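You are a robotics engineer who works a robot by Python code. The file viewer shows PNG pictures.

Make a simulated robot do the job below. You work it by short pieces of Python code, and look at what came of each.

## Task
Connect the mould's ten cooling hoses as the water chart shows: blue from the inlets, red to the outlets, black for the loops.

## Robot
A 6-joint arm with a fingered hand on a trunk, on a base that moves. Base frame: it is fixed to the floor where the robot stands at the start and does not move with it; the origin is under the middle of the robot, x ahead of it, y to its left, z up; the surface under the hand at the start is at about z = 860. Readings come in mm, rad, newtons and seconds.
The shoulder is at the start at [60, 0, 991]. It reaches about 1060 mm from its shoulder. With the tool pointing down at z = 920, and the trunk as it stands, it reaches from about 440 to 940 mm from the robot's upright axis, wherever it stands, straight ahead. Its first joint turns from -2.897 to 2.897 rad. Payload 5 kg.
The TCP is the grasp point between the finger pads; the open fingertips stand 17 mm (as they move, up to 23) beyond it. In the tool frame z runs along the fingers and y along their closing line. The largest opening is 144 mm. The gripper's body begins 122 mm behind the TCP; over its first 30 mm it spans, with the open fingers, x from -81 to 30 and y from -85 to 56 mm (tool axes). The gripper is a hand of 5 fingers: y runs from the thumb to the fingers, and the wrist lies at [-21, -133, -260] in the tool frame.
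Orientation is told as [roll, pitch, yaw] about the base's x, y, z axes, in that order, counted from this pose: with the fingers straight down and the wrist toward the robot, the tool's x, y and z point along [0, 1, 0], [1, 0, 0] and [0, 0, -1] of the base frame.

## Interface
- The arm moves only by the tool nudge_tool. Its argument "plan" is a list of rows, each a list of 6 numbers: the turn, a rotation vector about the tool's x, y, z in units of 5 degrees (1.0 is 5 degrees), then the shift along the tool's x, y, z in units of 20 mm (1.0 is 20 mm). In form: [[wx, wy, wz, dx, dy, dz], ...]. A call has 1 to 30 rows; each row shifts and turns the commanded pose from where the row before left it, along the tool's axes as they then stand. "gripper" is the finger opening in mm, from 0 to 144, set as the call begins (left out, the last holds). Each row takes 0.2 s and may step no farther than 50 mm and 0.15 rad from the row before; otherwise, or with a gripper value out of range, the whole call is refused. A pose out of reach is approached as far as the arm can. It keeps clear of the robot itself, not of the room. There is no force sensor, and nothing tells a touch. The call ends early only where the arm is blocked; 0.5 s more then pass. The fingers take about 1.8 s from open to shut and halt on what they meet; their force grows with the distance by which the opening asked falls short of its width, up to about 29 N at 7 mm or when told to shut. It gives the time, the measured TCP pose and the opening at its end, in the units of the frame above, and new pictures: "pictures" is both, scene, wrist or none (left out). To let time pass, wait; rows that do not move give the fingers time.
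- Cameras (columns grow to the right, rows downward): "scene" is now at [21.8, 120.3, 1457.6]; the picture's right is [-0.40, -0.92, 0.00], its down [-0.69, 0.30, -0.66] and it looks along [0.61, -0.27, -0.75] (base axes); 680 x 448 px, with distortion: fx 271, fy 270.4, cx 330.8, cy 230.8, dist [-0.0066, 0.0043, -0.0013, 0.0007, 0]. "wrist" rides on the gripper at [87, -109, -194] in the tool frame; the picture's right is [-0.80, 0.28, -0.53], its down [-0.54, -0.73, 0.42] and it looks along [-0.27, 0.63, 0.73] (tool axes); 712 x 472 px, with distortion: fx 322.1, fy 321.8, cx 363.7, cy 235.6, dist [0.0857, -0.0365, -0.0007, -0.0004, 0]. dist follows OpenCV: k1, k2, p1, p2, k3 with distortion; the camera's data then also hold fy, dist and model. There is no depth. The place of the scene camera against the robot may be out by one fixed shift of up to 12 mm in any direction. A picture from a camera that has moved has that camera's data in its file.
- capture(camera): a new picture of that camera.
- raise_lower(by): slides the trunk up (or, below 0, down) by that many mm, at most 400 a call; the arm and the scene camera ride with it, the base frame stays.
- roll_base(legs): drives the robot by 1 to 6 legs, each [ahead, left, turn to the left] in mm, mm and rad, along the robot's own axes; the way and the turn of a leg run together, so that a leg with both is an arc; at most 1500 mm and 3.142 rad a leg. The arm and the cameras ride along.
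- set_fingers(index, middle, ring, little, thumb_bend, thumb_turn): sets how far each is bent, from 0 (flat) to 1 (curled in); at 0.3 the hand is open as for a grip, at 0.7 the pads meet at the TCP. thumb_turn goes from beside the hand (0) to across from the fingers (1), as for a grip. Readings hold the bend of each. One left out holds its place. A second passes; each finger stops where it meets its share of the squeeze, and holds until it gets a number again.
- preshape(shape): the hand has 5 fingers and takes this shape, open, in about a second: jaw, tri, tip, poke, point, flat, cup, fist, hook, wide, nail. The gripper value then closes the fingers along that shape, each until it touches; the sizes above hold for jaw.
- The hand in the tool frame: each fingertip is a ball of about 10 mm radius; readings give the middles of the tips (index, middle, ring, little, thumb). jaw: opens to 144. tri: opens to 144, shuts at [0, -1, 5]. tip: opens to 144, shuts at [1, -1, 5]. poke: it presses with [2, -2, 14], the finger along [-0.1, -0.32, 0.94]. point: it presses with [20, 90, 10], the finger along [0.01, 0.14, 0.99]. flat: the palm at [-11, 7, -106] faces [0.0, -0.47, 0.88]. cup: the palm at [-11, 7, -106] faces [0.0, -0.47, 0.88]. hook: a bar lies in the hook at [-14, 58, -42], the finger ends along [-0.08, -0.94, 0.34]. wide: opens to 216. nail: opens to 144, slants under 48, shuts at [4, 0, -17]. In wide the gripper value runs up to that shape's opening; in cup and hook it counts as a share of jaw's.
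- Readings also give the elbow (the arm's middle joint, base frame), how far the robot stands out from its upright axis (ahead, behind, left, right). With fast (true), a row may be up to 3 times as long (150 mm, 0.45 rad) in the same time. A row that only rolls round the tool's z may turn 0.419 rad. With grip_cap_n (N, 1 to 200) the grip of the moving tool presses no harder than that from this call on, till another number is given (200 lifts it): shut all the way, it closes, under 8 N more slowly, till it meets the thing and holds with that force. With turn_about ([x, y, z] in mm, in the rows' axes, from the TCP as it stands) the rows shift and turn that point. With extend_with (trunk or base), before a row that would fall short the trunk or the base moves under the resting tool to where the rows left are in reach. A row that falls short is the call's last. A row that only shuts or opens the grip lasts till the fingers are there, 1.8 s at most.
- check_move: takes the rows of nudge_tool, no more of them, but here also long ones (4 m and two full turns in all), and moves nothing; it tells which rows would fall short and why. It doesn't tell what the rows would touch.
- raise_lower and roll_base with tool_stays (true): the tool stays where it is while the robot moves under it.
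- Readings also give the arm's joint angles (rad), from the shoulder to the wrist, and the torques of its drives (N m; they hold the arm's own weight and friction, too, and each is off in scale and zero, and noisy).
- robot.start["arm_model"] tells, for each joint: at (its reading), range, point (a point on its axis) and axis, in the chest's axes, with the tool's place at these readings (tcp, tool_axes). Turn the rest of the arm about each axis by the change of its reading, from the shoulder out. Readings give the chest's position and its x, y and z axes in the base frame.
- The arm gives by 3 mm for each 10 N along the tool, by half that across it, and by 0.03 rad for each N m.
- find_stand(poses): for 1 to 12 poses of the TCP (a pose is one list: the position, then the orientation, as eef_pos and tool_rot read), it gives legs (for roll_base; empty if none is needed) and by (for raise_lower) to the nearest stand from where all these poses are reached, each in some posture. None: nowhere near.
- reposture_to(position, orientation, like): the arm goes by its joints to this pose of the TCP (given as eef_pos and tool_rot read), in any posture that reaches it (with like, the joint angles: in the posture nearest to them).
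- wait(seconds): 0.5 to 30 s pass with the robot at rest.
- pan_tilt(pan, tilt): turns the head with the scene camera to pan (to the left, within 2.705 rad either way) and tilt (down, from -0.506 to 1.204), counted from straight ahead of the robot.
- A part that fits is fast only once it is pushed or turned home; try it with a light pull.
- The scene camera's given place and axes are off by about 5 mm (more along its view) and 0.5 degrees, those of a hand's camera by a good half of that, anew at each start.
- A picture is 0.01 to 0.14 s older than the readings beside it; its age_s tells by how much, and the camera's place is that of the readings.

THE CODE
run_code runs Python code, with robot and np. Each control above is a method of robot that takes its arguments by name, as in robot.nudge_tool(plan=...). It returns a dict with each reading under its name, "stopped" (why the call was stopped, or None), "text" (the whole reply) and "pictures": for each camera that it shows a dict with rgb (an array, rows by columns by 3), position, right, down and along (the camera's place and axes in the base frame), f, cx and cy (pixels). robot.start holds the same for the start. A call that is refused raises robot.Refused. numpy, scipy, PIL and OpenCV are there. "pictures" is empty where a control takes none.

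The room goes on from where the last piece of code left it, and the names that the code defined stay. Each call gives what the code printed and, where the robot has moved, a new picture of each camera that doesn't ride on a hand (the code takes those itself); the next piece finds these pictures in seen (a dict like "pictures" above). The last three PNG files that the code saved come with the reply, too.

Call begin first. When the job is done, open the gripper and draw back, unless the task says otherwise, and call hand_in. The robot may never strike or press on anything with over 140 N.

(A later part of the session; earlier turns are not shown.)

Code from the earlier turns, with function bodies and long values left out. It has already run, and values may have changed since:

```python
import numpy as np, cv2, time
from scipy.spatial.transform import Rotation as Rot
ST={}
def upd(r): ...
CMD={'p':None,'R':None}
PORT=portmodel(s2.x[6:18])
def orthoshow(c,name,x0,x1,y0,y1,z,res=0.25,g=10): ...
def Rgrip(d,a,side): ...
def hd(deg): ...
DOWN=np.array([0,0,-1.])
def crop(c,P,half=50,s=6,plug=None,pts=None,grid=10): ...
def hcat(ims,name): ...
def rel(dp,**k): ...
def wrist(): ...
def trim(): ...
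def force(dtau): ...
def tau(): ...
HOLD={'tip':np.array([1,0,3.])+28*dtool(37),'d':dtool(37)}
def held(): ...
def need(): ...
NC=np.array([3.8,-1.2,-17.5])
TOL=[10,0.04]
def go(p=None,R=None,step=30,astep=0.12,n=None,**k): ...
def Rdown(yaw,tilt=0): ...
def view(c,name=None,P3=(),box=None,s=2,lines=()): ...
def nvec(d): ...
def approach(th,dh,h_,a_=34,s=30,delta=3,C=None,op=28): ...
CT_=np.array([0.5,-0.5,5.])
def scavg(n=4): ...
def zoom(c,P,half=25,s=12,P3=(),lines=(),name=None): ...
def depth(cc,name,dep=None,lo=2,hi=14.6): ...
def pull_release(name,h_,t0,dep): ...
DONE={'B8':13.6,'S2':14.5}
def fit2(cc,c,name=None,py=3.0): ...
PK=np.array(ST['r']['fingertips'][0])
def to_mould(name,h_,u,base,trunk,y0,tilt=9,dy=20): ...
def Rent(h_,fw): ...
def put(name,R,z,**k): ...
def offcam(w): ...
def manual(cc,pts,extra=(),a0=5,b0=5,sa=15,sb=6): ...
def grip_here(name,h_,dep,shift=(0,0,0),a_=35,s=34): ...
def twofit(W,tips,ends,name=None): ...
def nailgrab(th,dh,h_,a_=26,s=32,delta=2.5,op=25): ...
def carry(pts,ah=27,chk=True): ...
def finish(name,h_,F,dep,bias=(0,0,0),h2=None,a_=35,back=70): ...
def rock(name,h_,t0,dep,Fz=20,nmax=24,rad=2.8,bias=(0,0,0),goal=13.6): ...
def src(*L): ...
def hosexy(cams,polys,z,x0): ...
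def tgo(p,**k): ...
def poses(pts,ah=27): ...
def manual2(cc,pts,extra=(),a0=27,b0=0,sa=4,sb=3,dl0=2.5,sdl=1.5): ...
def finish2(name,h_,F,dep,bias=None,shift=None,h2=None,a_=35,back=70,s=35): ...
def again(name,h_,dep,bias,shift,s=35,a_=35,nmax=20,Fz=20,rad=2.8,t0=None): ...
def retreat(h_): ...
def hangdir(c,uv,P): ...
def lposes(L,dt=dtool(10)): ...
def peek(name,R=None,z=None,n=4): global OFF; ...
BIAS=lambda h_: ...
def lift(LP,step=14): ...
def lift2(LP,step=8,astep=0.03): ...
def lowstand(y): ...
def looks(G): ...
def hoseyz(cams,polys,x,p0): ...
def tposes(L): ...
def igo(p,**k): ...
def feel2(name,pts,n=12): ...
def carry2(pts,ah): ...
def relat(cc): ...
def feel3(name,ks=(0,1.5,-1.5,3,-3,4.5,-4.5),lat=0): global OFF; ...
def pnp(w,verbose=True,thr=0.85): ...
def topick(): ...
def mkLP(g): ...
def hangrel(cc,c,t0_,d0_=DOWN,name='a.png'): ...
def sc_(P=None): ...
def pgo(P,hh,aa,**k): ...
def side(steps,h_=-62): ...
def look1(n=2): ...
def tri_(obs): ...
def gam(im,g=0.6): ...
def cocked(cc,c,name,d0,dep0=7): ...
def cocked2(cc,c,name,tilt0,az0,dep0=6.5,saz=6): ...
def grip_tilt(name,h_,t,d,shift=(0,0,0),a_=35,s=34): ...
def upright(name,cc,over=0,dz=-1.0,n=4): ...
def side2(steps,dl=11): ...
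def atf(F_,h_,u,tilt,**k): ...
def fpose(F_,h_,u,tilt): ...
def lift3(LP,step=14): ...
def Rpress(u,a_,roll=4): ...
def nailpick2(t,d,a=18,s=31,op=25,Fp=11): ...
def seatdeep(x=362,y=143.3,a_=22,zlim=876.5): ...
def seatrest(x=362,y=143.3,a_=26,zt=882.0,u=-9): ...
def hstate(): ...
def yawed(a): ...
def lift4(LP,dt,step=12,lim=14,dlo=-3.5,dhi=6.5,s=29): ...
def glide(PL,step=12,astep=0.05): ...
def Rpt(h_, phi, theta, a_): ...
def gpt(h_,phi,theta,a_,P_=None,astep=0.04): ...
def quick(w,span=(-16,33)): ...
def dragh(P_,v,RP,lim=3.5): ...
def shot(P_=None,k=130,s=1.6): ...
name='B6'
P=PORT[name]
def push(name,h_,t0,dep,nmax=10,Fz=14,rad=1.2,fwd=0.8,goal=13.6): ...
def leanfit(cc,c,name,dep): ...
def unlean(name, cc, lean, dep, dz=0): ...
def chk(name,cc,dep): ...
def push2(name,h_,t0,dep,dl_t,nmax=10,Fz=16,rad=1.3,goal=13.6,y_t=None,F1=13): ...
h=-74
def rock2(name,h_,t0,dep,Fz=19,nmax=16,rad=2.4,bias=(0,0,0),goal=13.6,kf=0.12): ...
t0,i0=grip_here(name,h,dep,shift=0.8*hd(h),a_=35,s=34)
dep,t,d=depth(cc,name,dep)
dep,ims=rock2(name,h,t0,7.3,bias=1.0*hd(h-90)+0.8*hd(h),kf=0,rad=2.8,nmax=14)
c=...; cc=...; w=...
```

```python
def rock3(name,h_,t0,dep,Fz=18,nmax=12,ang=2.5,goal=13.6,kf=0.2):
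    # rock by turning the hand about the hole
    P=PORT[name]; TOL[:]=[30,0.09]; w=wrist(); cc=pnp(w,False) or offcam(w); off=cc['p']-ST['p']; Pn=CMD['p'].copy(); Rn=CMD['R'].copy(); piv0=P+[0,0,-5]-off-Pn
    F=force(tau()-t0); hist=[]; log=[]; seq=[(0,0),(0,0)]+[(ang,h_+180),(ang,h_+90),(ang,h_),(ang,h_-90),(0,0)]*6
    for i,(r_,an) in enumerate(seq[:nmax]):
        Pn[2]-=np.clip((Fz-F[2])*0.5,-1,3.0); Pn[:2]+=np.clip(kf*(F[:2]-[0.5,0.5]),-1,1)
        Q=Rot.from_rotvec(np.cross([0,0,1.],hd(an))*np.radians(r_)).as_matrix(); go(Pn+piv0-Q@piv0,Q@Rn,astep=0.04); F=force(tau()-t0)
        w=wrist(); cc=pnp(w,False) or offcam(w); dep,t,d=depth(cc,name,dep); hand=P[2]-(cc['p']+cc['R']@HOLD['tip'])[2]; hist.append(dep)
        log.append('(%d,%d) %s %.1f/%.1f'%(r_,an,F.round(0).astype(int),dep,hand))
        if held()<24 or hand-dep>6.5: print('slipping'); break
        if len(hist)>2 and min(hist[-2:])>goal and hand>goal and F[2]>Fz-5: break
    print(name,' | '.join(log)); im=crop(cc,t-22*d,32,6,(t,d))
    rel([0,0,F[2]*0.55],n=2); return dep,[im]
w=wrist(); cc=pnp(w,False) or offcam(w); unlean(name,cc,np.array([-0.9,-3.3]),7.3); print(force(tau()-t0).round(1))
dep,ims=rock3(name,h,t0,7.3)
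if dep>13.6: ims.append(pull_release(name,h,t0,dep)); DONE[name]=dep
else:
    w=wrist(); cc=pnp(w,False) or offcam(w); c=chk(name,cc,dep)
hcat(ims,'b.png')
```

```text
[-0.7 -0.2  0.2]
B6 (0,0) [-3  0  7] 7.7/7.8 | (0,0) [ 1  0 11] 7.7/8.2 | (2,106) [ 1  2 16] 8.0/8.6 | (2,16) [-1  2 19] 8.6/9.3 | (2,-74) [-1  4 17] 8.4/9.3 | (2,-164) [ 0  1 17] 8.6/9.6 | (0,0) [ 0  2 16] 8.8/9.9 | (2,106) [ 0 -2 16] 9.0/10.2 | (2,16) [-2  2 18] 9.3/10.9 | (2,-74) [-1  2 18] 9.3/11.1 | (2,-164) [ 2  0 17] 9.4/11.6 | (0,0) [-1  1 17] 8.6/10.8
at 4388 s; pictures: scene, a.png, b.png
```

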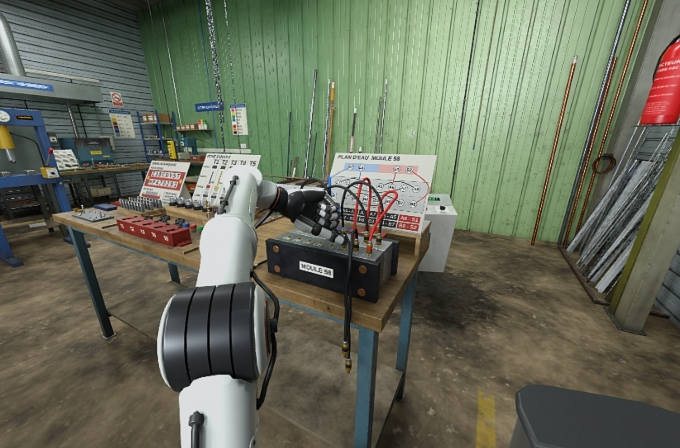

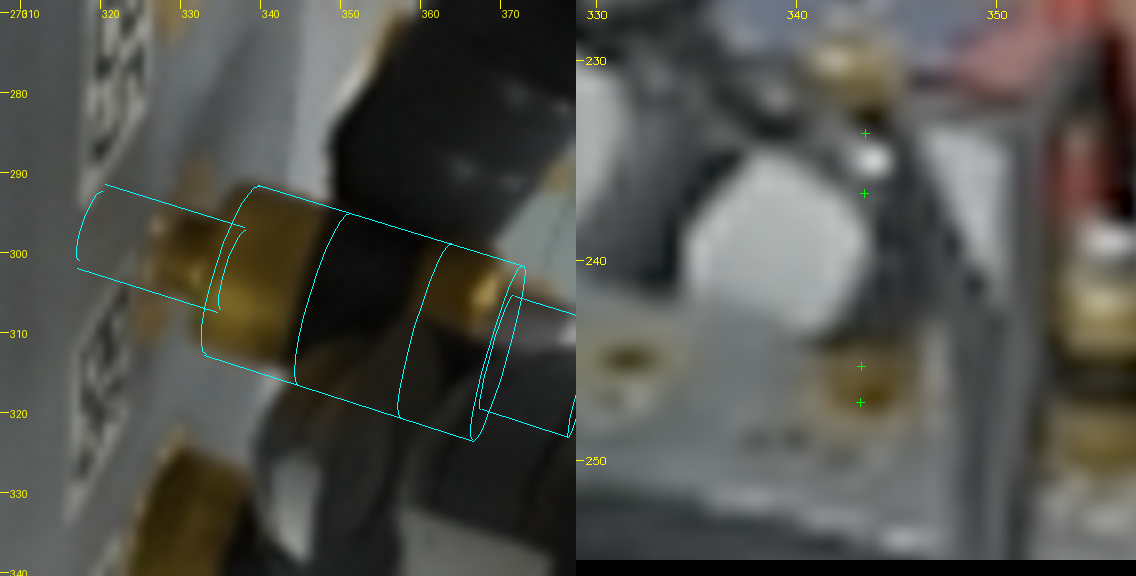

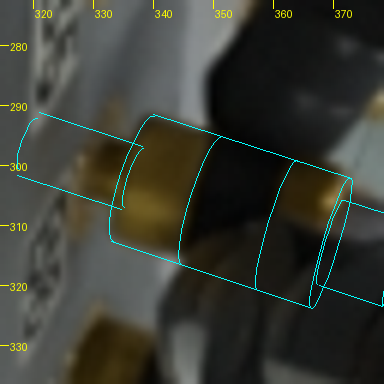

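```python
def rock4(name,h_,t0,dep,Fz=19,nmax=14,rad=2.4,goal=13.6,kl=0.27,bias=(0,0,0)):
    P=PORT[name]; TOL[:]=[30,0.09]; Pn=CMD['p'].copy()+np.array(bias,float); F=force(tau()-t0); hist=[]; log=[]; u=hd(h_+90)[:2]
    seq=[(0,0),(0,0),(0,0)]+[(rad,h_+180),(0,0),(rad,h_-90),(0,0),(rad,h_),(0,0),(rad,h_+90),(0,0)]*6
    for i,(r_,an) in enumerate(seq[:nmax]):
        dz=np.clip((Fz-F[2])*0.5,-1,3.0); Pn[2]-=dz
        if i==0 or seq[i-1][0]==0: Pn[:2]+=np.clip(0.35*(F[:2]-kl*min(F[2]+2*dz,Fz)*u),-1.5,1.5)
        go(Pn+r_*hd(an)); F=force(tau()-t0)
        w=wrist(); cc=pnp(w,False) or offcam(w); dep,t,d=depth(cc,name,dep); hand=P[2]-(cc['p']+cc['R']@HOLD['tip'])[2]; hist.append(dep)
        log.append('f%.0f l%.0f z%.0f %.1f/%.1f'%(F@hd(h_),F[:2]@u,F[2],dep,hand))
        if held()<24 or hand-dep>7: print('slipping'); break
        if len(hist)>2 and min(hist[-2:])>goal and hand>goal and F[2]>Fz-5: break
    print(name,' | '.join(log)); im=crop(cc,t-22*d,32,6,(t,d))
    p=Pn.copy(); p[2]+=F[2]*0.55; p[:2]+=0.4*F[:2]*0; go(p,n=2); return dep,[im]
go(gripper=26); TOL[:]=[10,0.04]; rel(-6*hd(h)+[0,0,5],step=4); w=wrist(); cc=pnp(w,False) or offcam(w); dep,t,d=depth(cc,name,9); print('stands: depth %.1f lean'%dep,np.degrees(-d[:2]).round(1))
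t0,i0=grip_here(name,h,dep,shift=-0.3*hd(h),a_=35,s=34); w=wrist(); cc=pnp(w,False) or offcam(w); dep,t,d=depth(cc,name,dep); print('gripped: depth %.1f lean'%dep,np.degrees(-d[:2]).round(1),held())
dep,ims=rock4(name,h,t0,dep)
if dep>13.6: ims.append(pull_release(name,h,t0,dep)); DONE[name]=dep
else:
    w=wrist(); cc=pnp(w,False) or offcam(w); c=chk(name,cc,dep)
hcat([i0]+ims,'b.png')
```

```text
stands: depth 9.4 lean [-1.6 -0.6]
trim [-0.319 -0.344  0.509] [ 0.003  0.003 -0.001]
gripped: depth 9.5 lean [-1.4 -1.1] 30.3
B6 f1 l3 z4 9.5/9.6 | f-1 l2 z10 9.5/10.1 | f-1 l0 z14 9.5/10.6 | f1 l5 z16 9.8/12.9 | f-3 l6 z16 11.0/13.9 | f-1 l9 z15 14.3/16.8 | f-1 l3 z17 14.3/17.0
pull [ 6.   2.6 -6.8] depth 14.4
B6 free: depth 13.5
at 4412 s; pictures: scene, b.png
```

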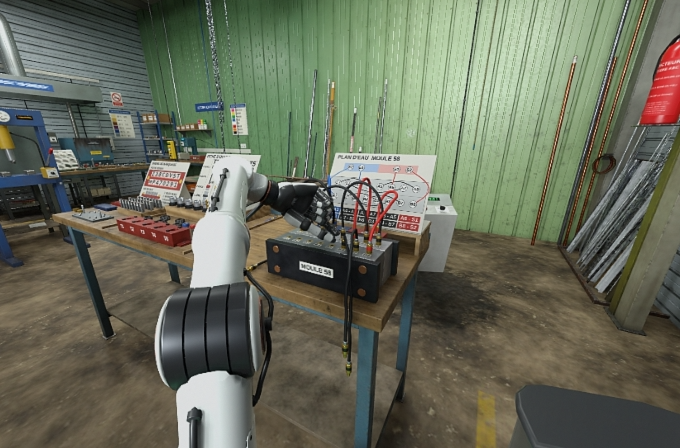

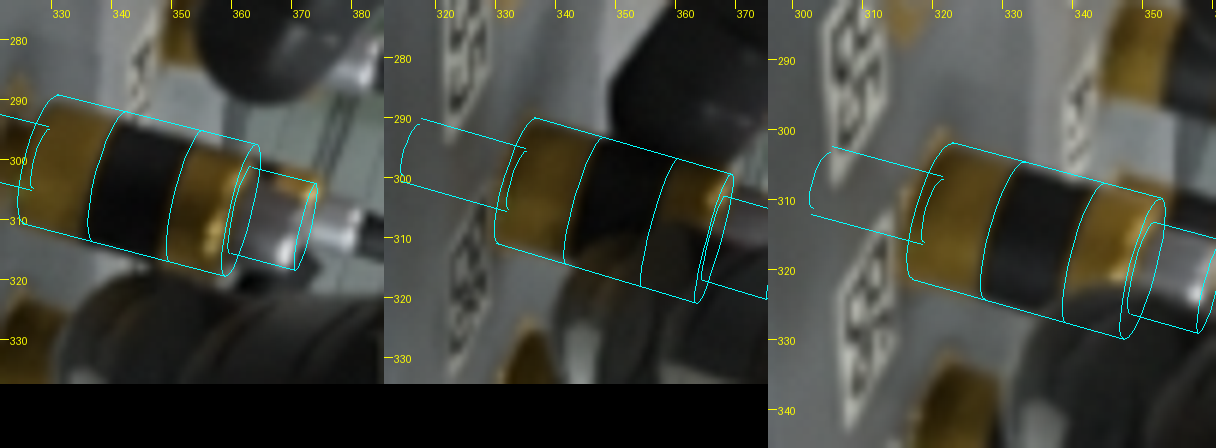

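```python
rel(-40*hd(h)+[-25,0,15],step=10); w=wrist(); cc=pnp(w,False) or offcam(w); d6,t,d=depth(cc,'B6',13.5); print(d6); i1=view(w,box=(250,240,440,420),s=3.5)
rel([-40,30,60],step=15); c=scavg(4); hcat([i1,zoom(c,P+[-70,-20,-70],90,3.5,[])],'a.png'); view(wrist(),s=1.4).save('b.png')
```

```text
13.766326414656419
at 4415 s; pictures: scene, a.png, b.png
```

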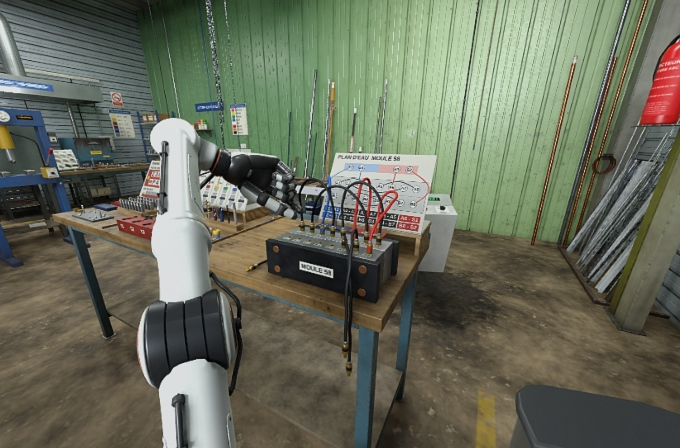

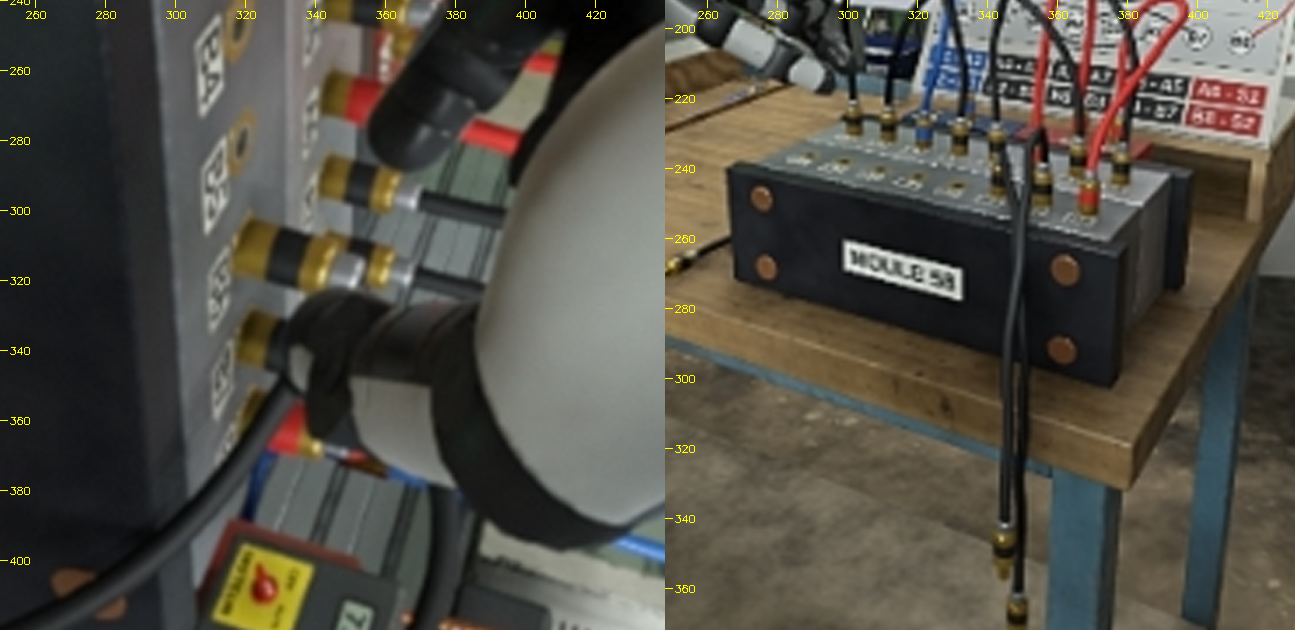

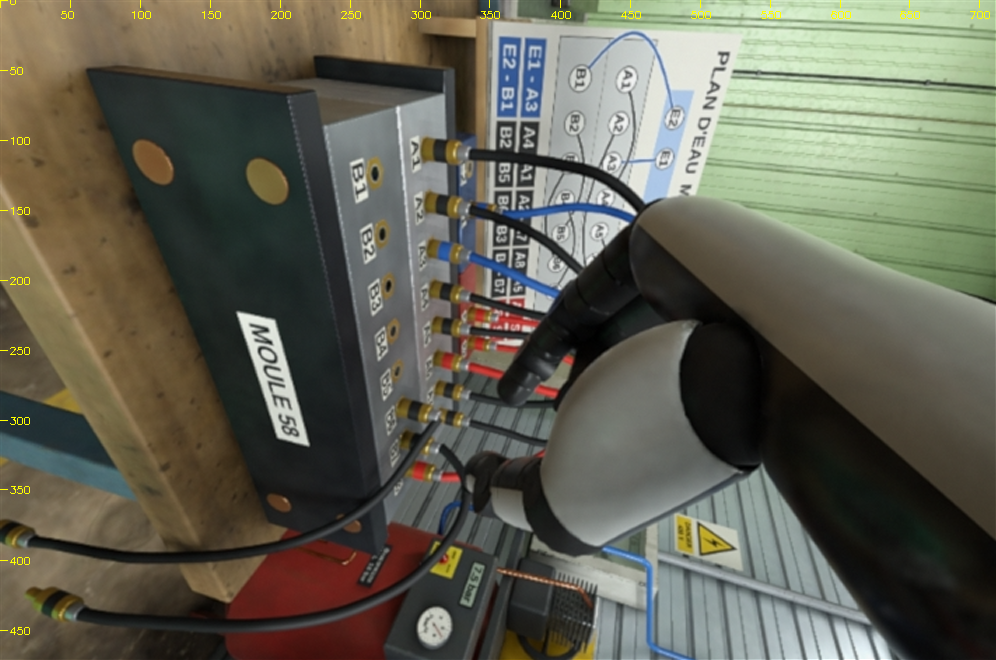

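```python
print(ST['p']); topick(); upd(robot.preshape(shape='poke')); RP=Rdown(80,0)
go([380,-60,1030],Rdown(10,15),step=20,astep=0.08)
go(np.array([400,-120,950])-RP@PK,RP,step=20,astep=0.08); go(np.array([425,-168,920])-RP@PK,RP,step=12); trim()
w=wrist(); orthoshow(w,'a.png',290,460,-230,-100,865,0.22,10)
```

```text
[ 335.4 -360.6 1082.9]
[ 368.5   62.4 1073.9] [-140.0, -300.7, 1.843]
trim [ 0.248 -1.759 -0.429] [ 0.    -0.004 -0.   ]
at 4430 s; pictures: scene, a.png
```

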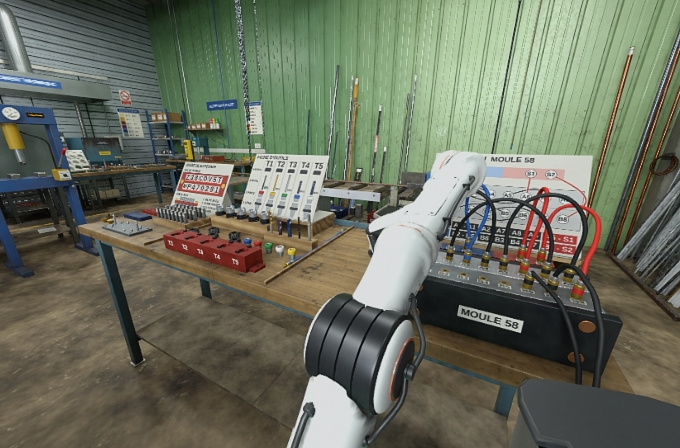

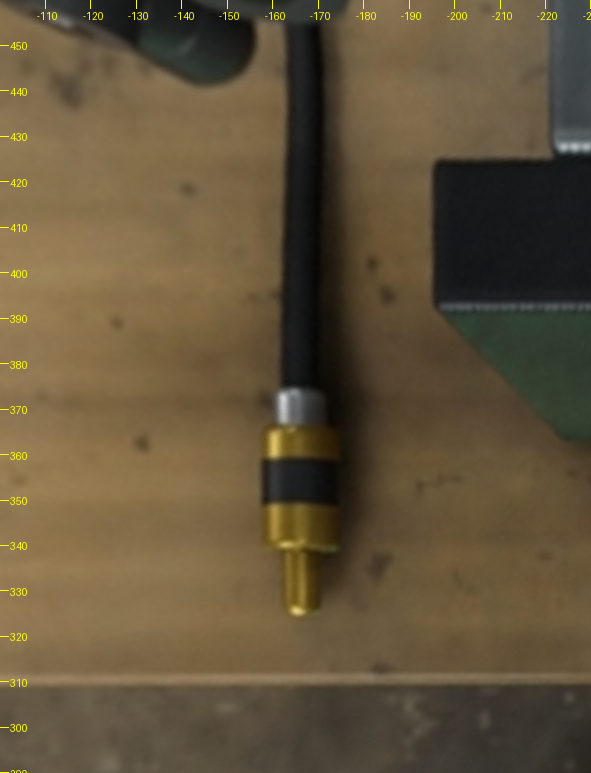

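```python
dragh([432,-165.8],[-87,0],RP); rel([25,0,22],step=10)
w=wrist(); orthoshow(w,'a.png',250,420,-230,-100,865,0.22,10)
```

```text
stop z 877.4 F [-0.016  1.315  3.114] lag [-0.391  3.721  3.161] tips [ 431.884 -162.954  876.227  425.453 -164.671  938.894]
STOPPED: stopped in row 15: the arm was blocked; the commanded pose is now the measured one
Traceback (most recent call last):
  File "code499", line 1, in <module>
    dragh([432,-165.8],[-87,0],RP); rel([25,0,22],step=10)
    ~~~~~^^^^^^^^^^^^^^^^^^^^^^^^^
  File "code474", line 3, in dragh
    w=descend(Pd,Pd[2]+4,Pd[2]-6,dz=1.0,lim=lim); rel([v[0],v[1],0],step=4); rel([0,0,25],step=8)
                                                  ~~~^^^^^^^^^^^^^^^^^^^^^^
  File "code16", line 17, in rel
    return go(CMD['p']+np.array(dp,float),**k)
  File "code104", line 15, in go
    CMD['p']=None; raise Short('off %s %s\n%s'%(e,er,r['text']))
                   ^^^^^^^^^^^^^^^^^^^^^^^^^^^^^^^^^^^^^^^^^^^^^
Short: off [47.096  3.286 -1.5  ] [-0.074  0.097  0.088]
time_s: 4441.5
eef_pos: [395.3, -164.5, 875.9]
tool_rot: [0.087, 0.086, 1.488]
grip_width: 0.0
shape: poke
bend: [0.7, 0.93, 0.95, 0.96, 1.0, 1.0]
fingertips: [[2.1, 5.3, 5.1], [-12.4, -4.7, -66.8], [-34.9, -9.8, -77.9], [-53.2, -12.6, -88.1], [8.5, -5.0, -58.4]]
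joint angles: [1.909, 0.445, 0.0, 0.962, -0.209, 2.211, -2.201]
joint torques: [-0.36, -27.64, 1.92, -14.05, 1.41, 2.39, 0.61]
elbow: [30.7, -249.1, 1041.0]
joints allow a turn about the tool's z of: [3.142, -0.349]
trunk travel left (down, up): [-148.0, 442.0]
robot x, y, heading: [-140.2, -300.9, 1.843]
stands out: [319.0, 319.0, 319.0, 659.0]
chest position: [-139.5, -296.3, 737.7]
chest axes: [[-0.2667, 0.9638, 0.0011], [-0.9638, -0.2667, 0.0017], [0.002, -0.0006, 1.0]]
head pan, tilt: [-1.337, 0.323]
stopped in row 15: the arm was blocked; the commanded pose is now the measured one
at 4442 s; pictures: scene
```

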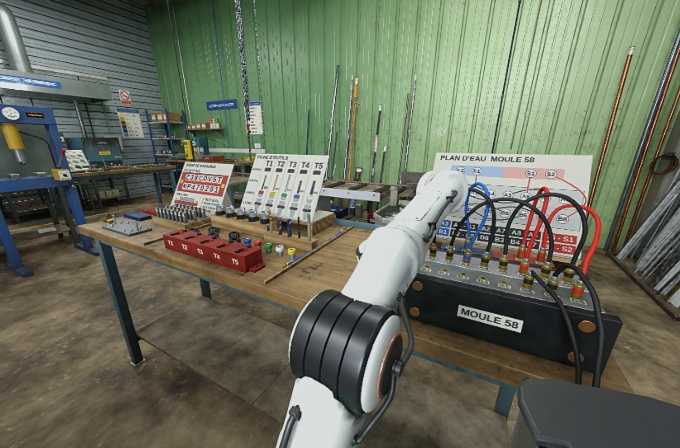

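```python
t_b=tau(); TOL[:]=[30,0.2]
rel([14,10,6],step=4); F=force(t_b-tau()); print('load that was on the hand (rough)',F.round(0))
rel([0,25,45],step=8); TOL[:]=[10,0.04]
go(np.array([400,-120,950])-RP@PK,RP,step=10,astep=0.04); w=wrist(); cc=pnp(w)
orthoshow(w,'a.png',270,470,-260,-90,865,0.25,10); view(w,s=1.3).save('b.png')
```

```text
load that was on the hand (rough) [ 8. -0.  6.]
Traceback (most recent call last):
  File "code500", line 4, in <module>
    go(np.array([400,-120,950])-RP@PK,RP,step=10,astep=0.04); w=wrist(); cc=pnp(w)
    ~~^^^^^^^^^^^^^^^^^^^^^^^^^^^^^^^^^^^^^^^^^^^^^^^^^^^^^^
  File "code104", line 15, in go
    CMD['p']=None; raise Short('off %s %s\n%s'%(e,er,r['text']))
                   ^^^^^^^^^^^^^^^^^^^^^^^^^^^^^^^^^^^^^^^^^^^^^
Short: off [ 0.196 -3.814  0.7  ] [ 0.016 -0.04  -0.027]
time_s: 4446.1
eef_pos: [403.4, -125.8, 954.6]
tool_rot: [-0.036, -0.023, 1.37]
grip_width: 0.0
shape: poke
bend: [0.71, 0.93, 0.95, 0.96, 1.0, 1.0]
fingertips: [[2.9, 1.4, 3.6], [-12.4, -4.7, -66.8], [-34.9, -9.8, -77.9], [-53.2, -12.6, -88.1], [8.5, -5.0, -58.4]]
joint angles: [1.888, 0.363, 0.0, 0.909, -0.044, 2.075, -1.991]
joint torques: [-0.45, -26.84, 1.99, -17.83, 2.11, 0.62, 0.26]
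elbow: [8.6, -243.9, 1056.1]
joints allow a turn about the tool's z of: [2.793, -0.349]
trunk travel left (down, up): [-148.0, 442.0]
robot x, y, heading: [-140.0, -300.7, 1.843]
stands out: [319.0, 319.0, 319.0, 658.0]
chest position: [-139.7, -296.0, 737.9]
chest axes: [[-0.2669, 0.9637, 0.0008], [-0.9637, -0.2669, 0.0012], [0.0013, -0.0005, 1.0]]
head pan, tilt: [-1.337, 0.323]
at 4446 s; pictures: scene
```

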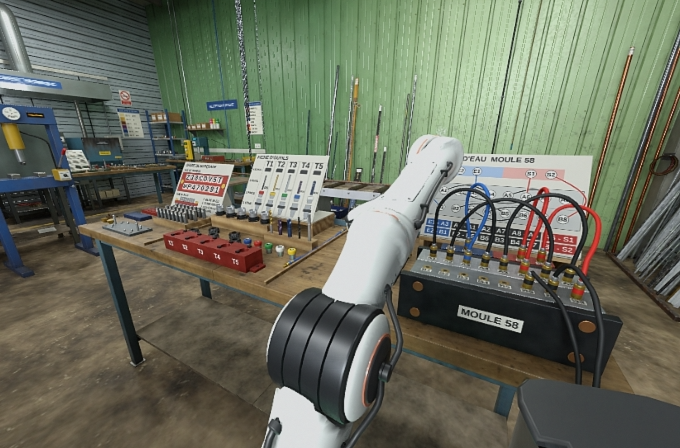

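```python
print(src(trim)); TOL[:]=[10,0.04]
CMD['p']=ST['p'].copy(); CMD['R']=ST['R'].copy()
go(np.array([400,-120,950])-RP@PK,RP,step=10,astep=0.04); print(ST['e'],ST['er'])
w=wrist(); cc=pnp(w)
orthoshow(w,'a.png',270,470,-260,-90,865,0.25,10); view(w,s=1.3).save('b.png')
```

```text
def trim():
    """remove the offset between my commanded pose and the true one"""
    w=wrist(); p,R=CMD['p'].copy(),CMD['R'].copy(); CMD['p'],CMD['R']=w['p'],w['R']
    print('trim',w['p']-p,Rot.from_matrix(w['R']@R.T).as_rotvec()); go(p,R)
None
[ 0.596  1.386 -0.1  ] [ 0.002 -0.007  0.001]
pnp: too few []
at 4447 s; pictures: scene, a.png, b.png
```

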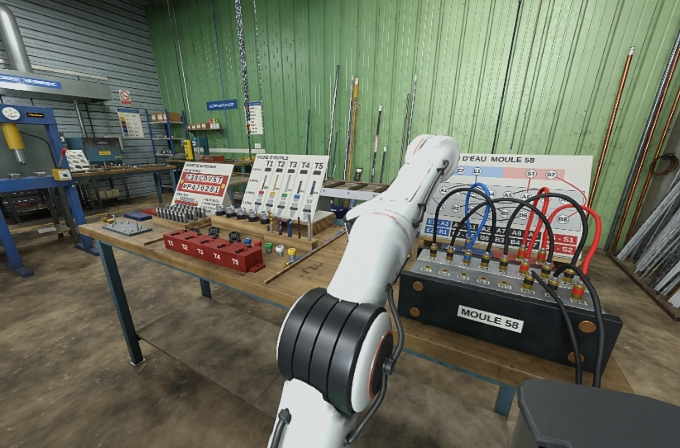

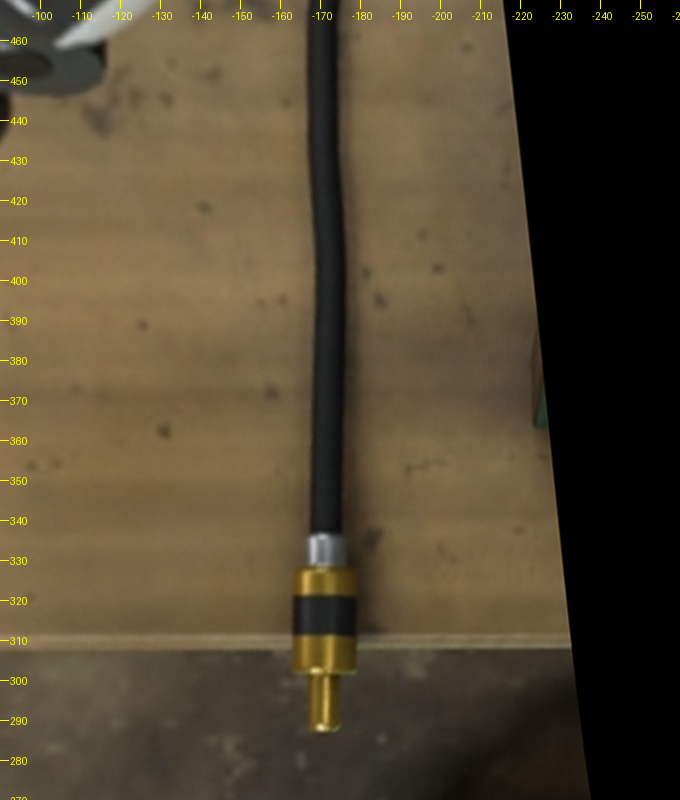

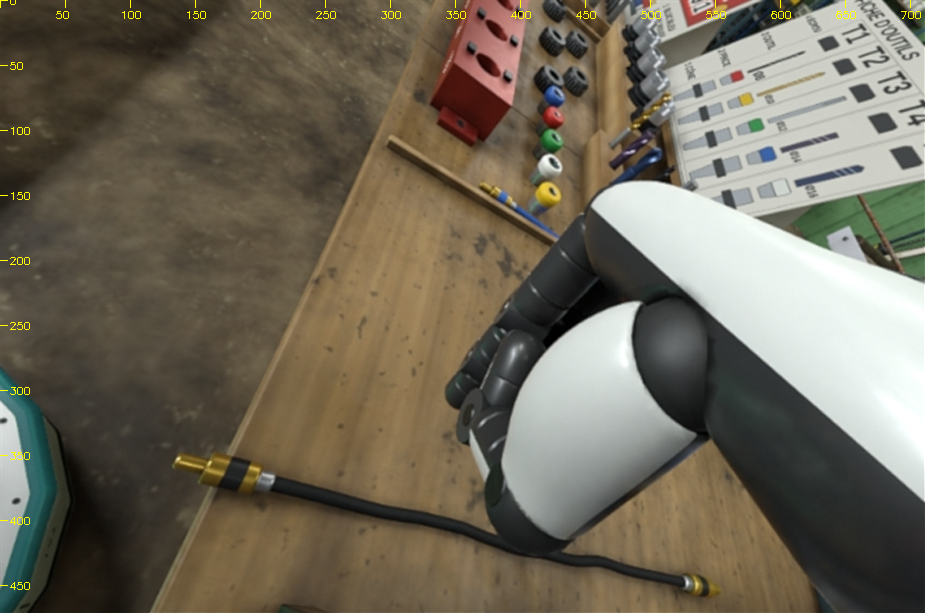

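```python
RQ=Rot.from_rotvec([np.radians(-28),0,0]).as_matrix()@RP
pts=np.array([[x,y,z] for x in (-82,33) for y,z in ((-78,-60),(-78,-120),(-85,-150))]); print((np.array([378,-171,879])-RQ@PK+pts@RQ.T).round())
go(np.array([378,-171,925])-RQ@PK,RQ,step=10,astep=0.05); trim()
dragh([378,-170.8],[-50,0],RQ); rel([15,10,25],step=10)
go(np.array([360,-140,950])-RP@PK,RP,step=10,astep=0.05)
w=wrist(); orthoshow(w,'a.png',250,420,-230,-100,865,0.22,10)
```

```text
[[ 448. -223.  979.]
 [ 448. -195. 1032.]
 [ 447. -187. 1062.]
 [ 335. -206.  970.]
 [ 335. -177. 1023.]
 [ 334. -169. 1052.]]
trim [0.917 0.53  0.582] [ 0.004 -0.007  0.005]
stop z 880.876100625645 F [ 0.788 -0.093  3.69 ] lag [-0.855  1.132  1.363] tips [ 377.172 -172.585  879.094  371.433 -145.184  935.462]
at 4466 s; pictures: scene, a.png
```

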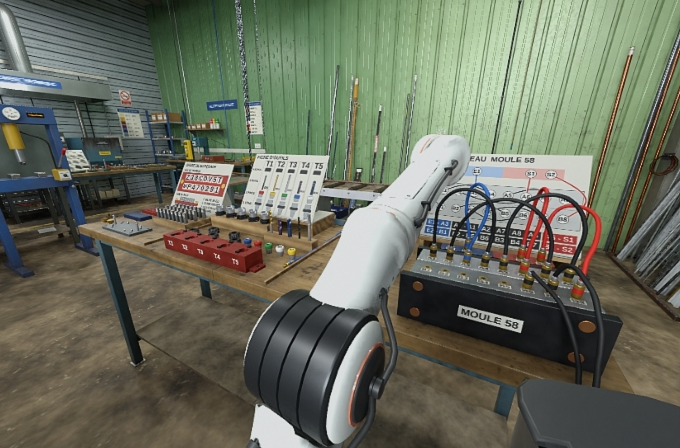

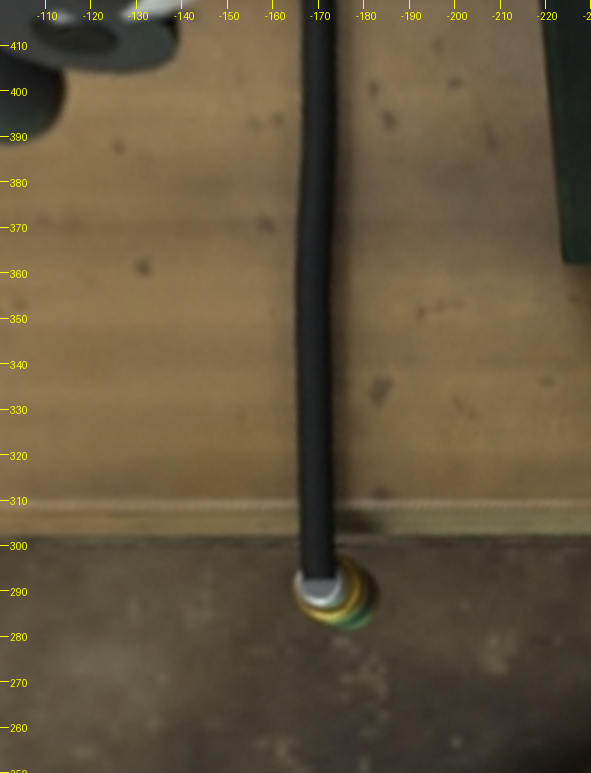

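```python
go([380,-70,1030],Rdown(10,15),step=20,astep=0.08)
lowstand(-170)
W=looks([291,-170,835])
```

```text
tool will be at y -184.4
[ 264.4 -188.4  975.8] [-297.3, -415.1, 1.846]
at 4487 s; pictures: scene, a.png
```

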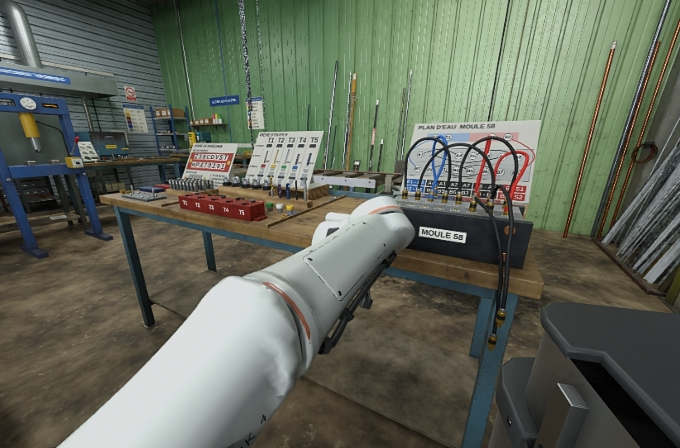

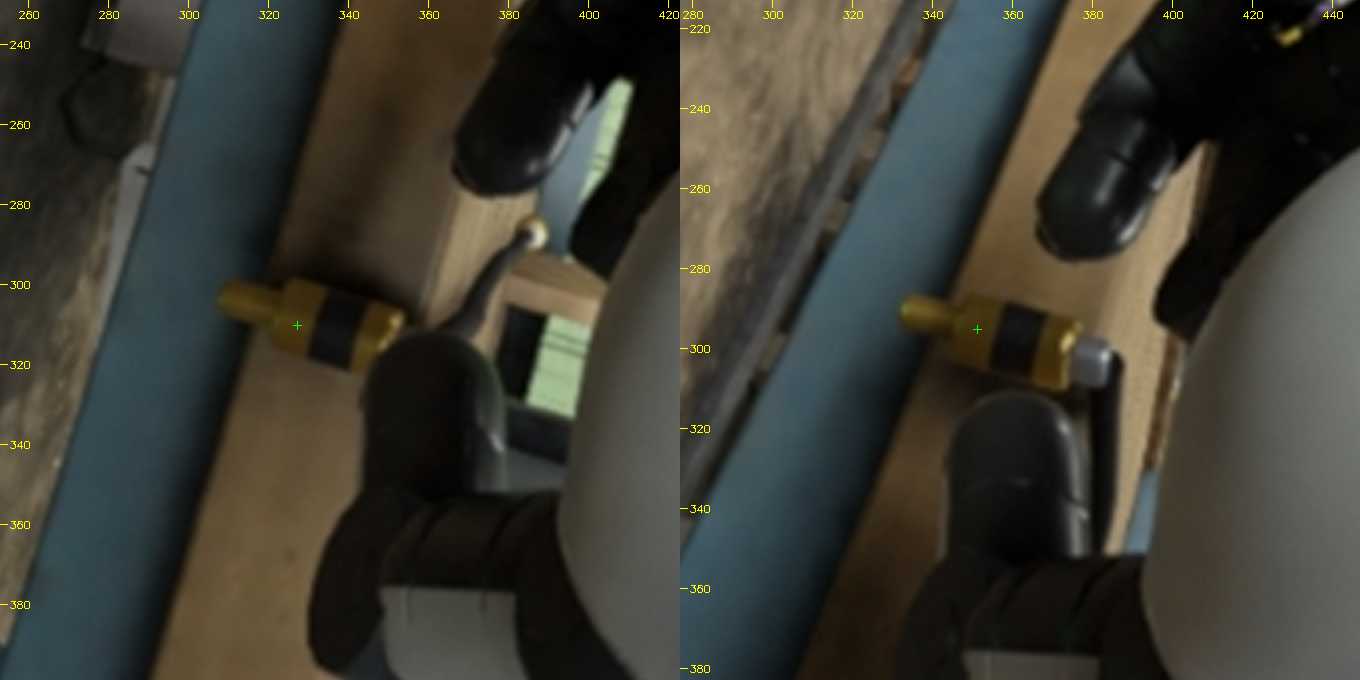

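```python
t,d=twofit(W,[(307.8,303.5),(332,290.5)],[(352,315),(375.5,302.5)],'b.png'); print(t,d)
w,i0=approach(t,d,1,a_=32,s=33.5,delta=2.2,C=NC,op=25)
go(gripper=0,grip_cap_n=200); upd(robot.wait(seconds=0.5)); need(); w=wrist(); i1=fit2(w,None); print(held())
rel([-8,0,30],step=6); w=wrist(); hcat([i0,i1,fit2(w,None),view(w,box=(310,240,430,400),s=2.7)],'a.png')
```

```text
fit tip [ 292.836 -168.71   816.72 ] d [-0.005  0.005 -1.   ] rms 0.63 sd [0.333 0.153 0.125 0.009 0.015]
len 40.8 pinch [ 293.  -168.9  847.7]
[ 292.836 -168.71   816.72 ] [-0.005  0.005 -1.   ]
trim [ 2.283 -1.331 -0.508] [-0.003  0.003 -0.001]
before: delta 4.2 y -1.1 tips [  3.   23.3 -15.6   3.2 -24.  -18. ]
in hand: tip [31.974  0.495  4.291] a 25.1 b -0.6 s 34.7 off [-3.284  2.073  7.074] lean [6.9 0.4]
28.9
in hand: tip [31.255  1.     4.819] a 26.4 b 2.7 s 34.6 off [-3.48   0.571  6.938] lean [ 5.7 -2.9]
at 4494 s; pictures: scene, b.png, a.png
```

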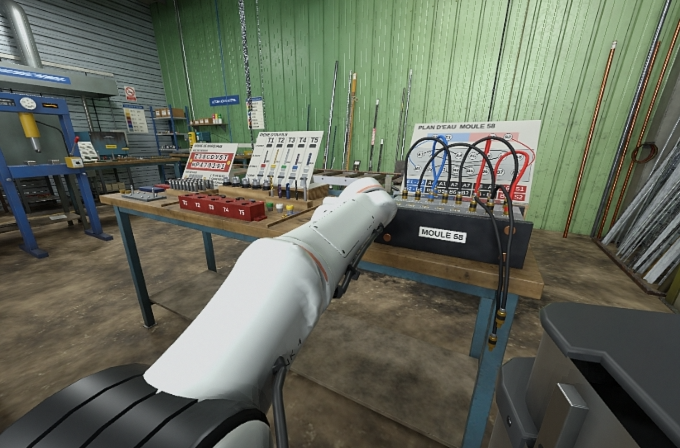

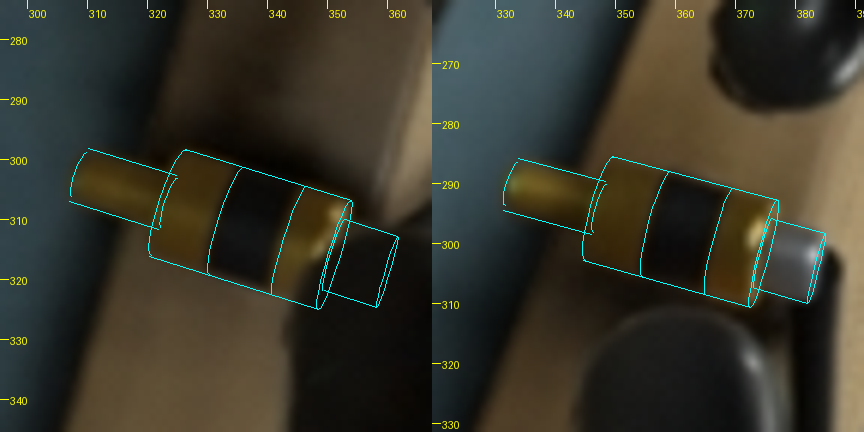

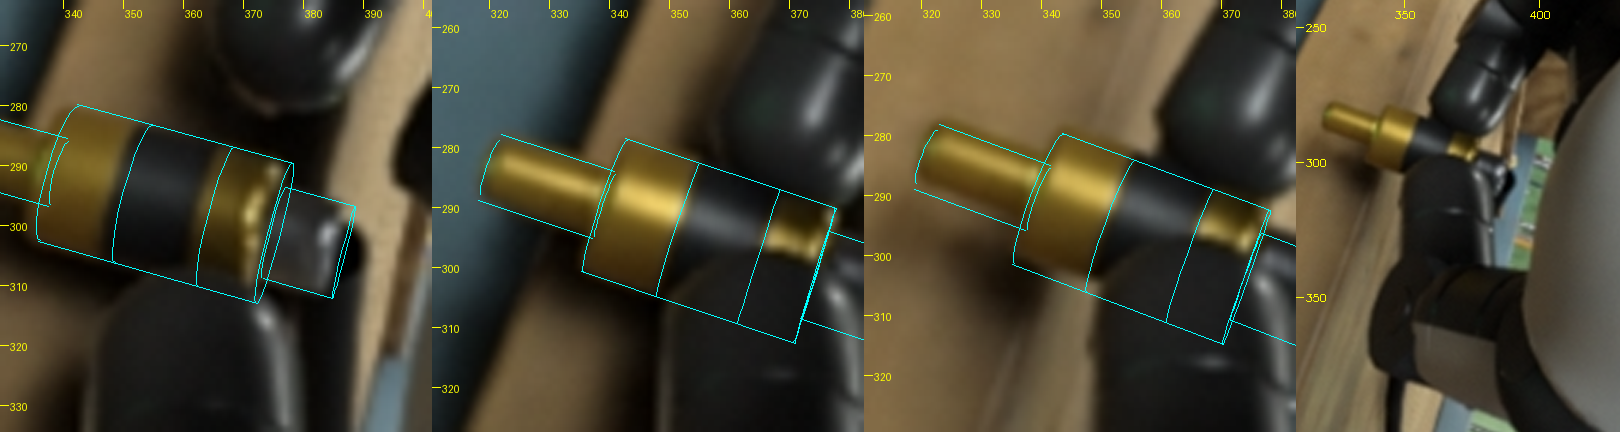

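```python
print(ST['p'],CMD['p'],held())
rel([8,0,-30],step=8)
w=wrist(); i0=fit2(w,None)
th=w['p']+w['R']@HOLD['tip']; dh=w['R']@HOLD['d']; print(th,dh)
go(gripper=27); upd(robot.wait(seconds=1.5))
w=wrist(); hcat([i0,crop(w,th-20*dh,36,6,(th,dh))],'a.png')
```

```text
[ 297.9 -166.3  874.2] [ 299.602 -167.379  874.103] 28.0
in hand: tip [31.42   1.992  5.158] a 25.6 b 0.5 s 34.7 off [-3.696  2.873  7.653] lean [ 6.4 -0.8]
[ 293.818 -166.881  815.816] [-0.111  0.014 -0.994]
at 4499 s; pictures: scene, a.png
```

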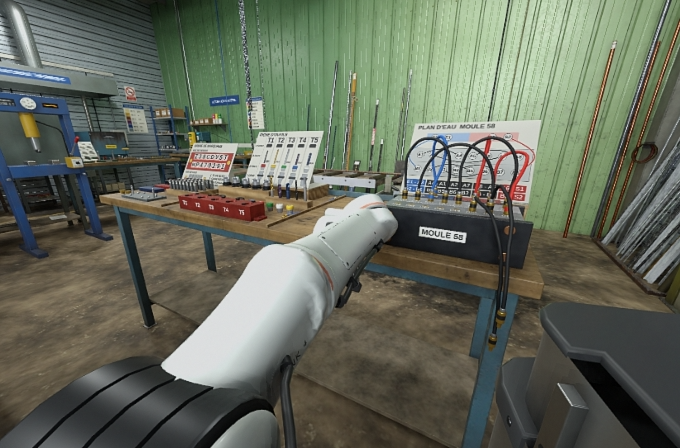

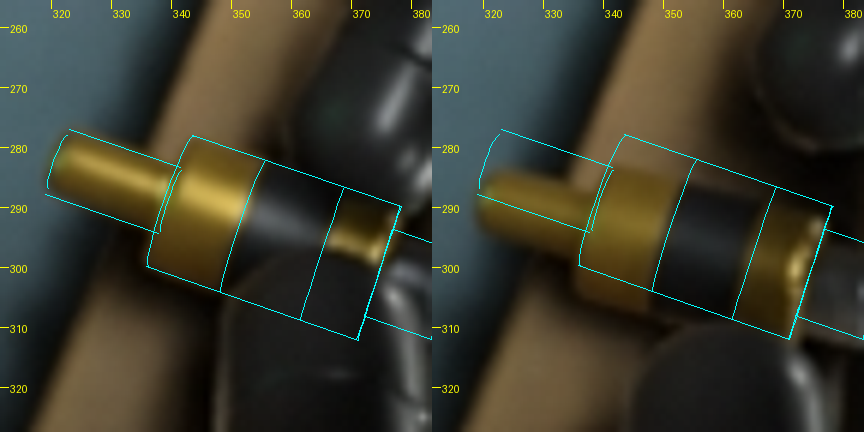

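```python
R=CMD['R']; n=R@nvec(R.T@dh)
go(gripper=32); rel(-35*n,step=10)
W=looks([293,-168,835])
```

```text
at 4508 s; pictures: scene, a.png
```

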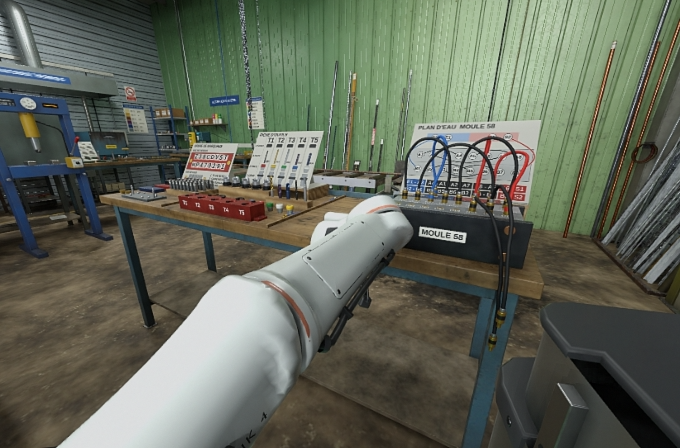

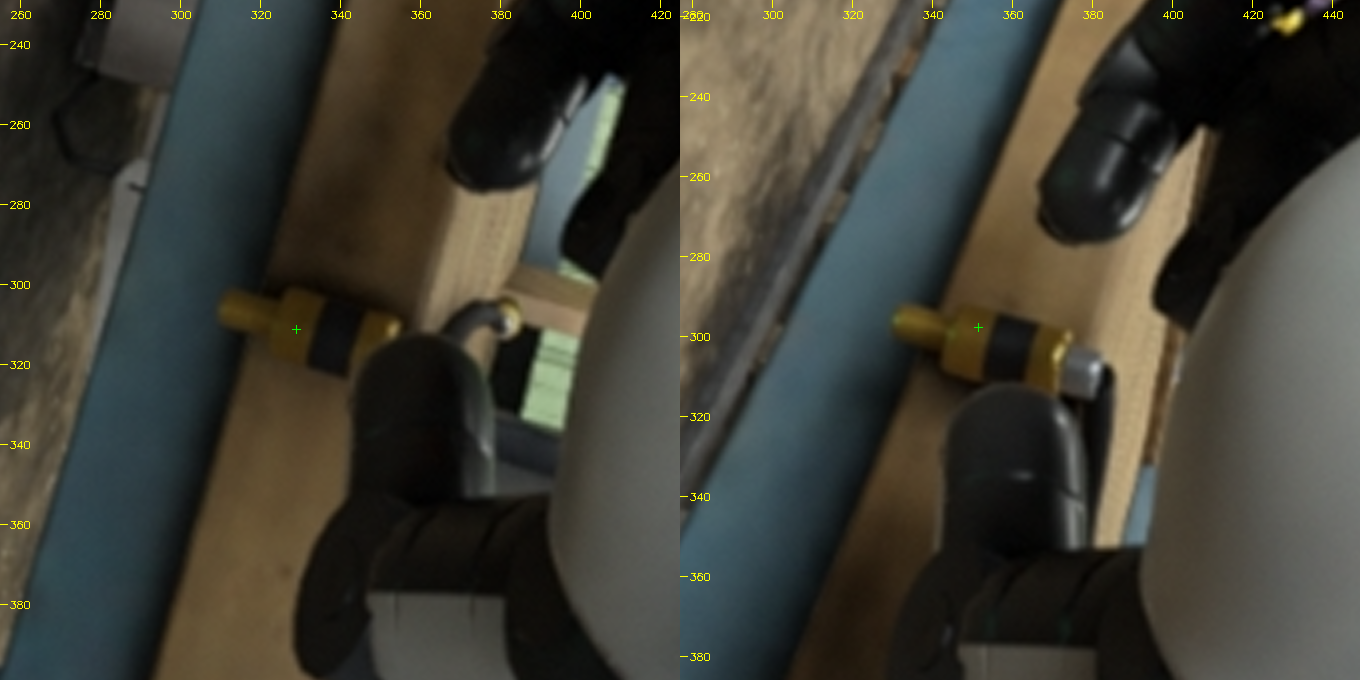

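```python
t,d=twofit(W,[(311,306),(332,296)],[(354,314),(373,307)],name='a.png'); print(t,d)
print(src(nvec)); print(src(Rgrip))
```

```text
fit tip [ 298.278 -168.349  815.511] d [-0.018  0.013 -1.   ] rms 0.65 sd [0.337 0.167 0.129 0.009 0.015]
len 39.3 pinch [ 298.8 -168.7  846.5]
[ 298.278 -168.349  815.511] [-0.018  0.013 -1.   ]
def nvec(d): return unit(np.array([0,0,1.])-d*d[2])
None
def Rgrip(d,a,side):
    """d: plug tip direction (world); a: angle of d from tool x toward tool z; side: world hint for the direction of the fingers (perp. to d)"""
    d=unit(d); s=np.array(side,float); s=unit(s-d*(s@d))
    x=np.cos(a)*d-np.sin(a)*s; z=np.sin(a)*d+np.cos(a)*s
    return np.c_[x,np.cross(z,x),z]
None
at 4508 s; pictures: a.png
```

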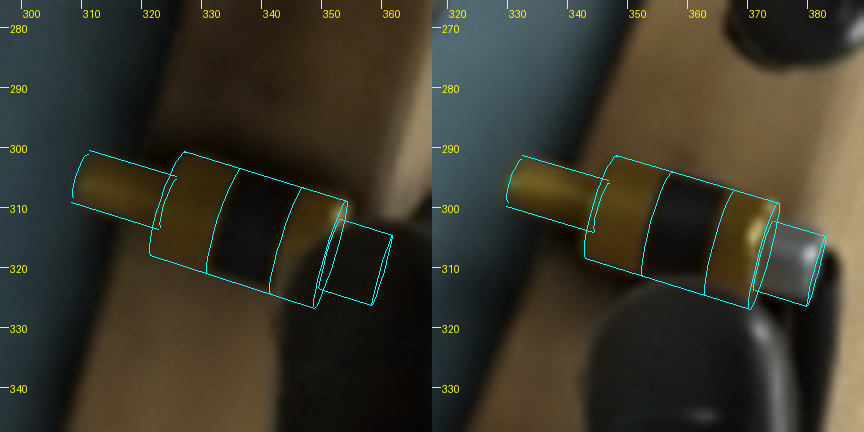

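```python
w,i0=approach(t,d,1,a_=32,s=31,delta=5,C=NC,op=25)
go(gripper=0,grip_cap_n=200); upd(robot.wait(seconds=0.6)); print(held())
w=wrist(); i1=fit2(w,None)
rel([-11,0,1],step=4)
go(gripper=27); upd(robot.wait(seconds=1.5))
R=CMD['R']; n=R@nvec(R.T@d)
go(gripper=32); rel(-35*n,step=10)
W=looks([288,-168,835])
```

```text
trim [-1.29  -1.08   0.599] [-0.003 -0.003  0.001]
before: delta 5.0 y -0.7 tips [  2.9  22.6 -15.6   3.3 -23.9 -18.2]
28.700000000000003
in hand: tip [27.177 -1.397  0.404] a 31.9 b -1.4 s 29.3 off [-1.488  0.526  2.413] lean [1.1 0.3]
at 4525 s; pictures: scene, a.png
```

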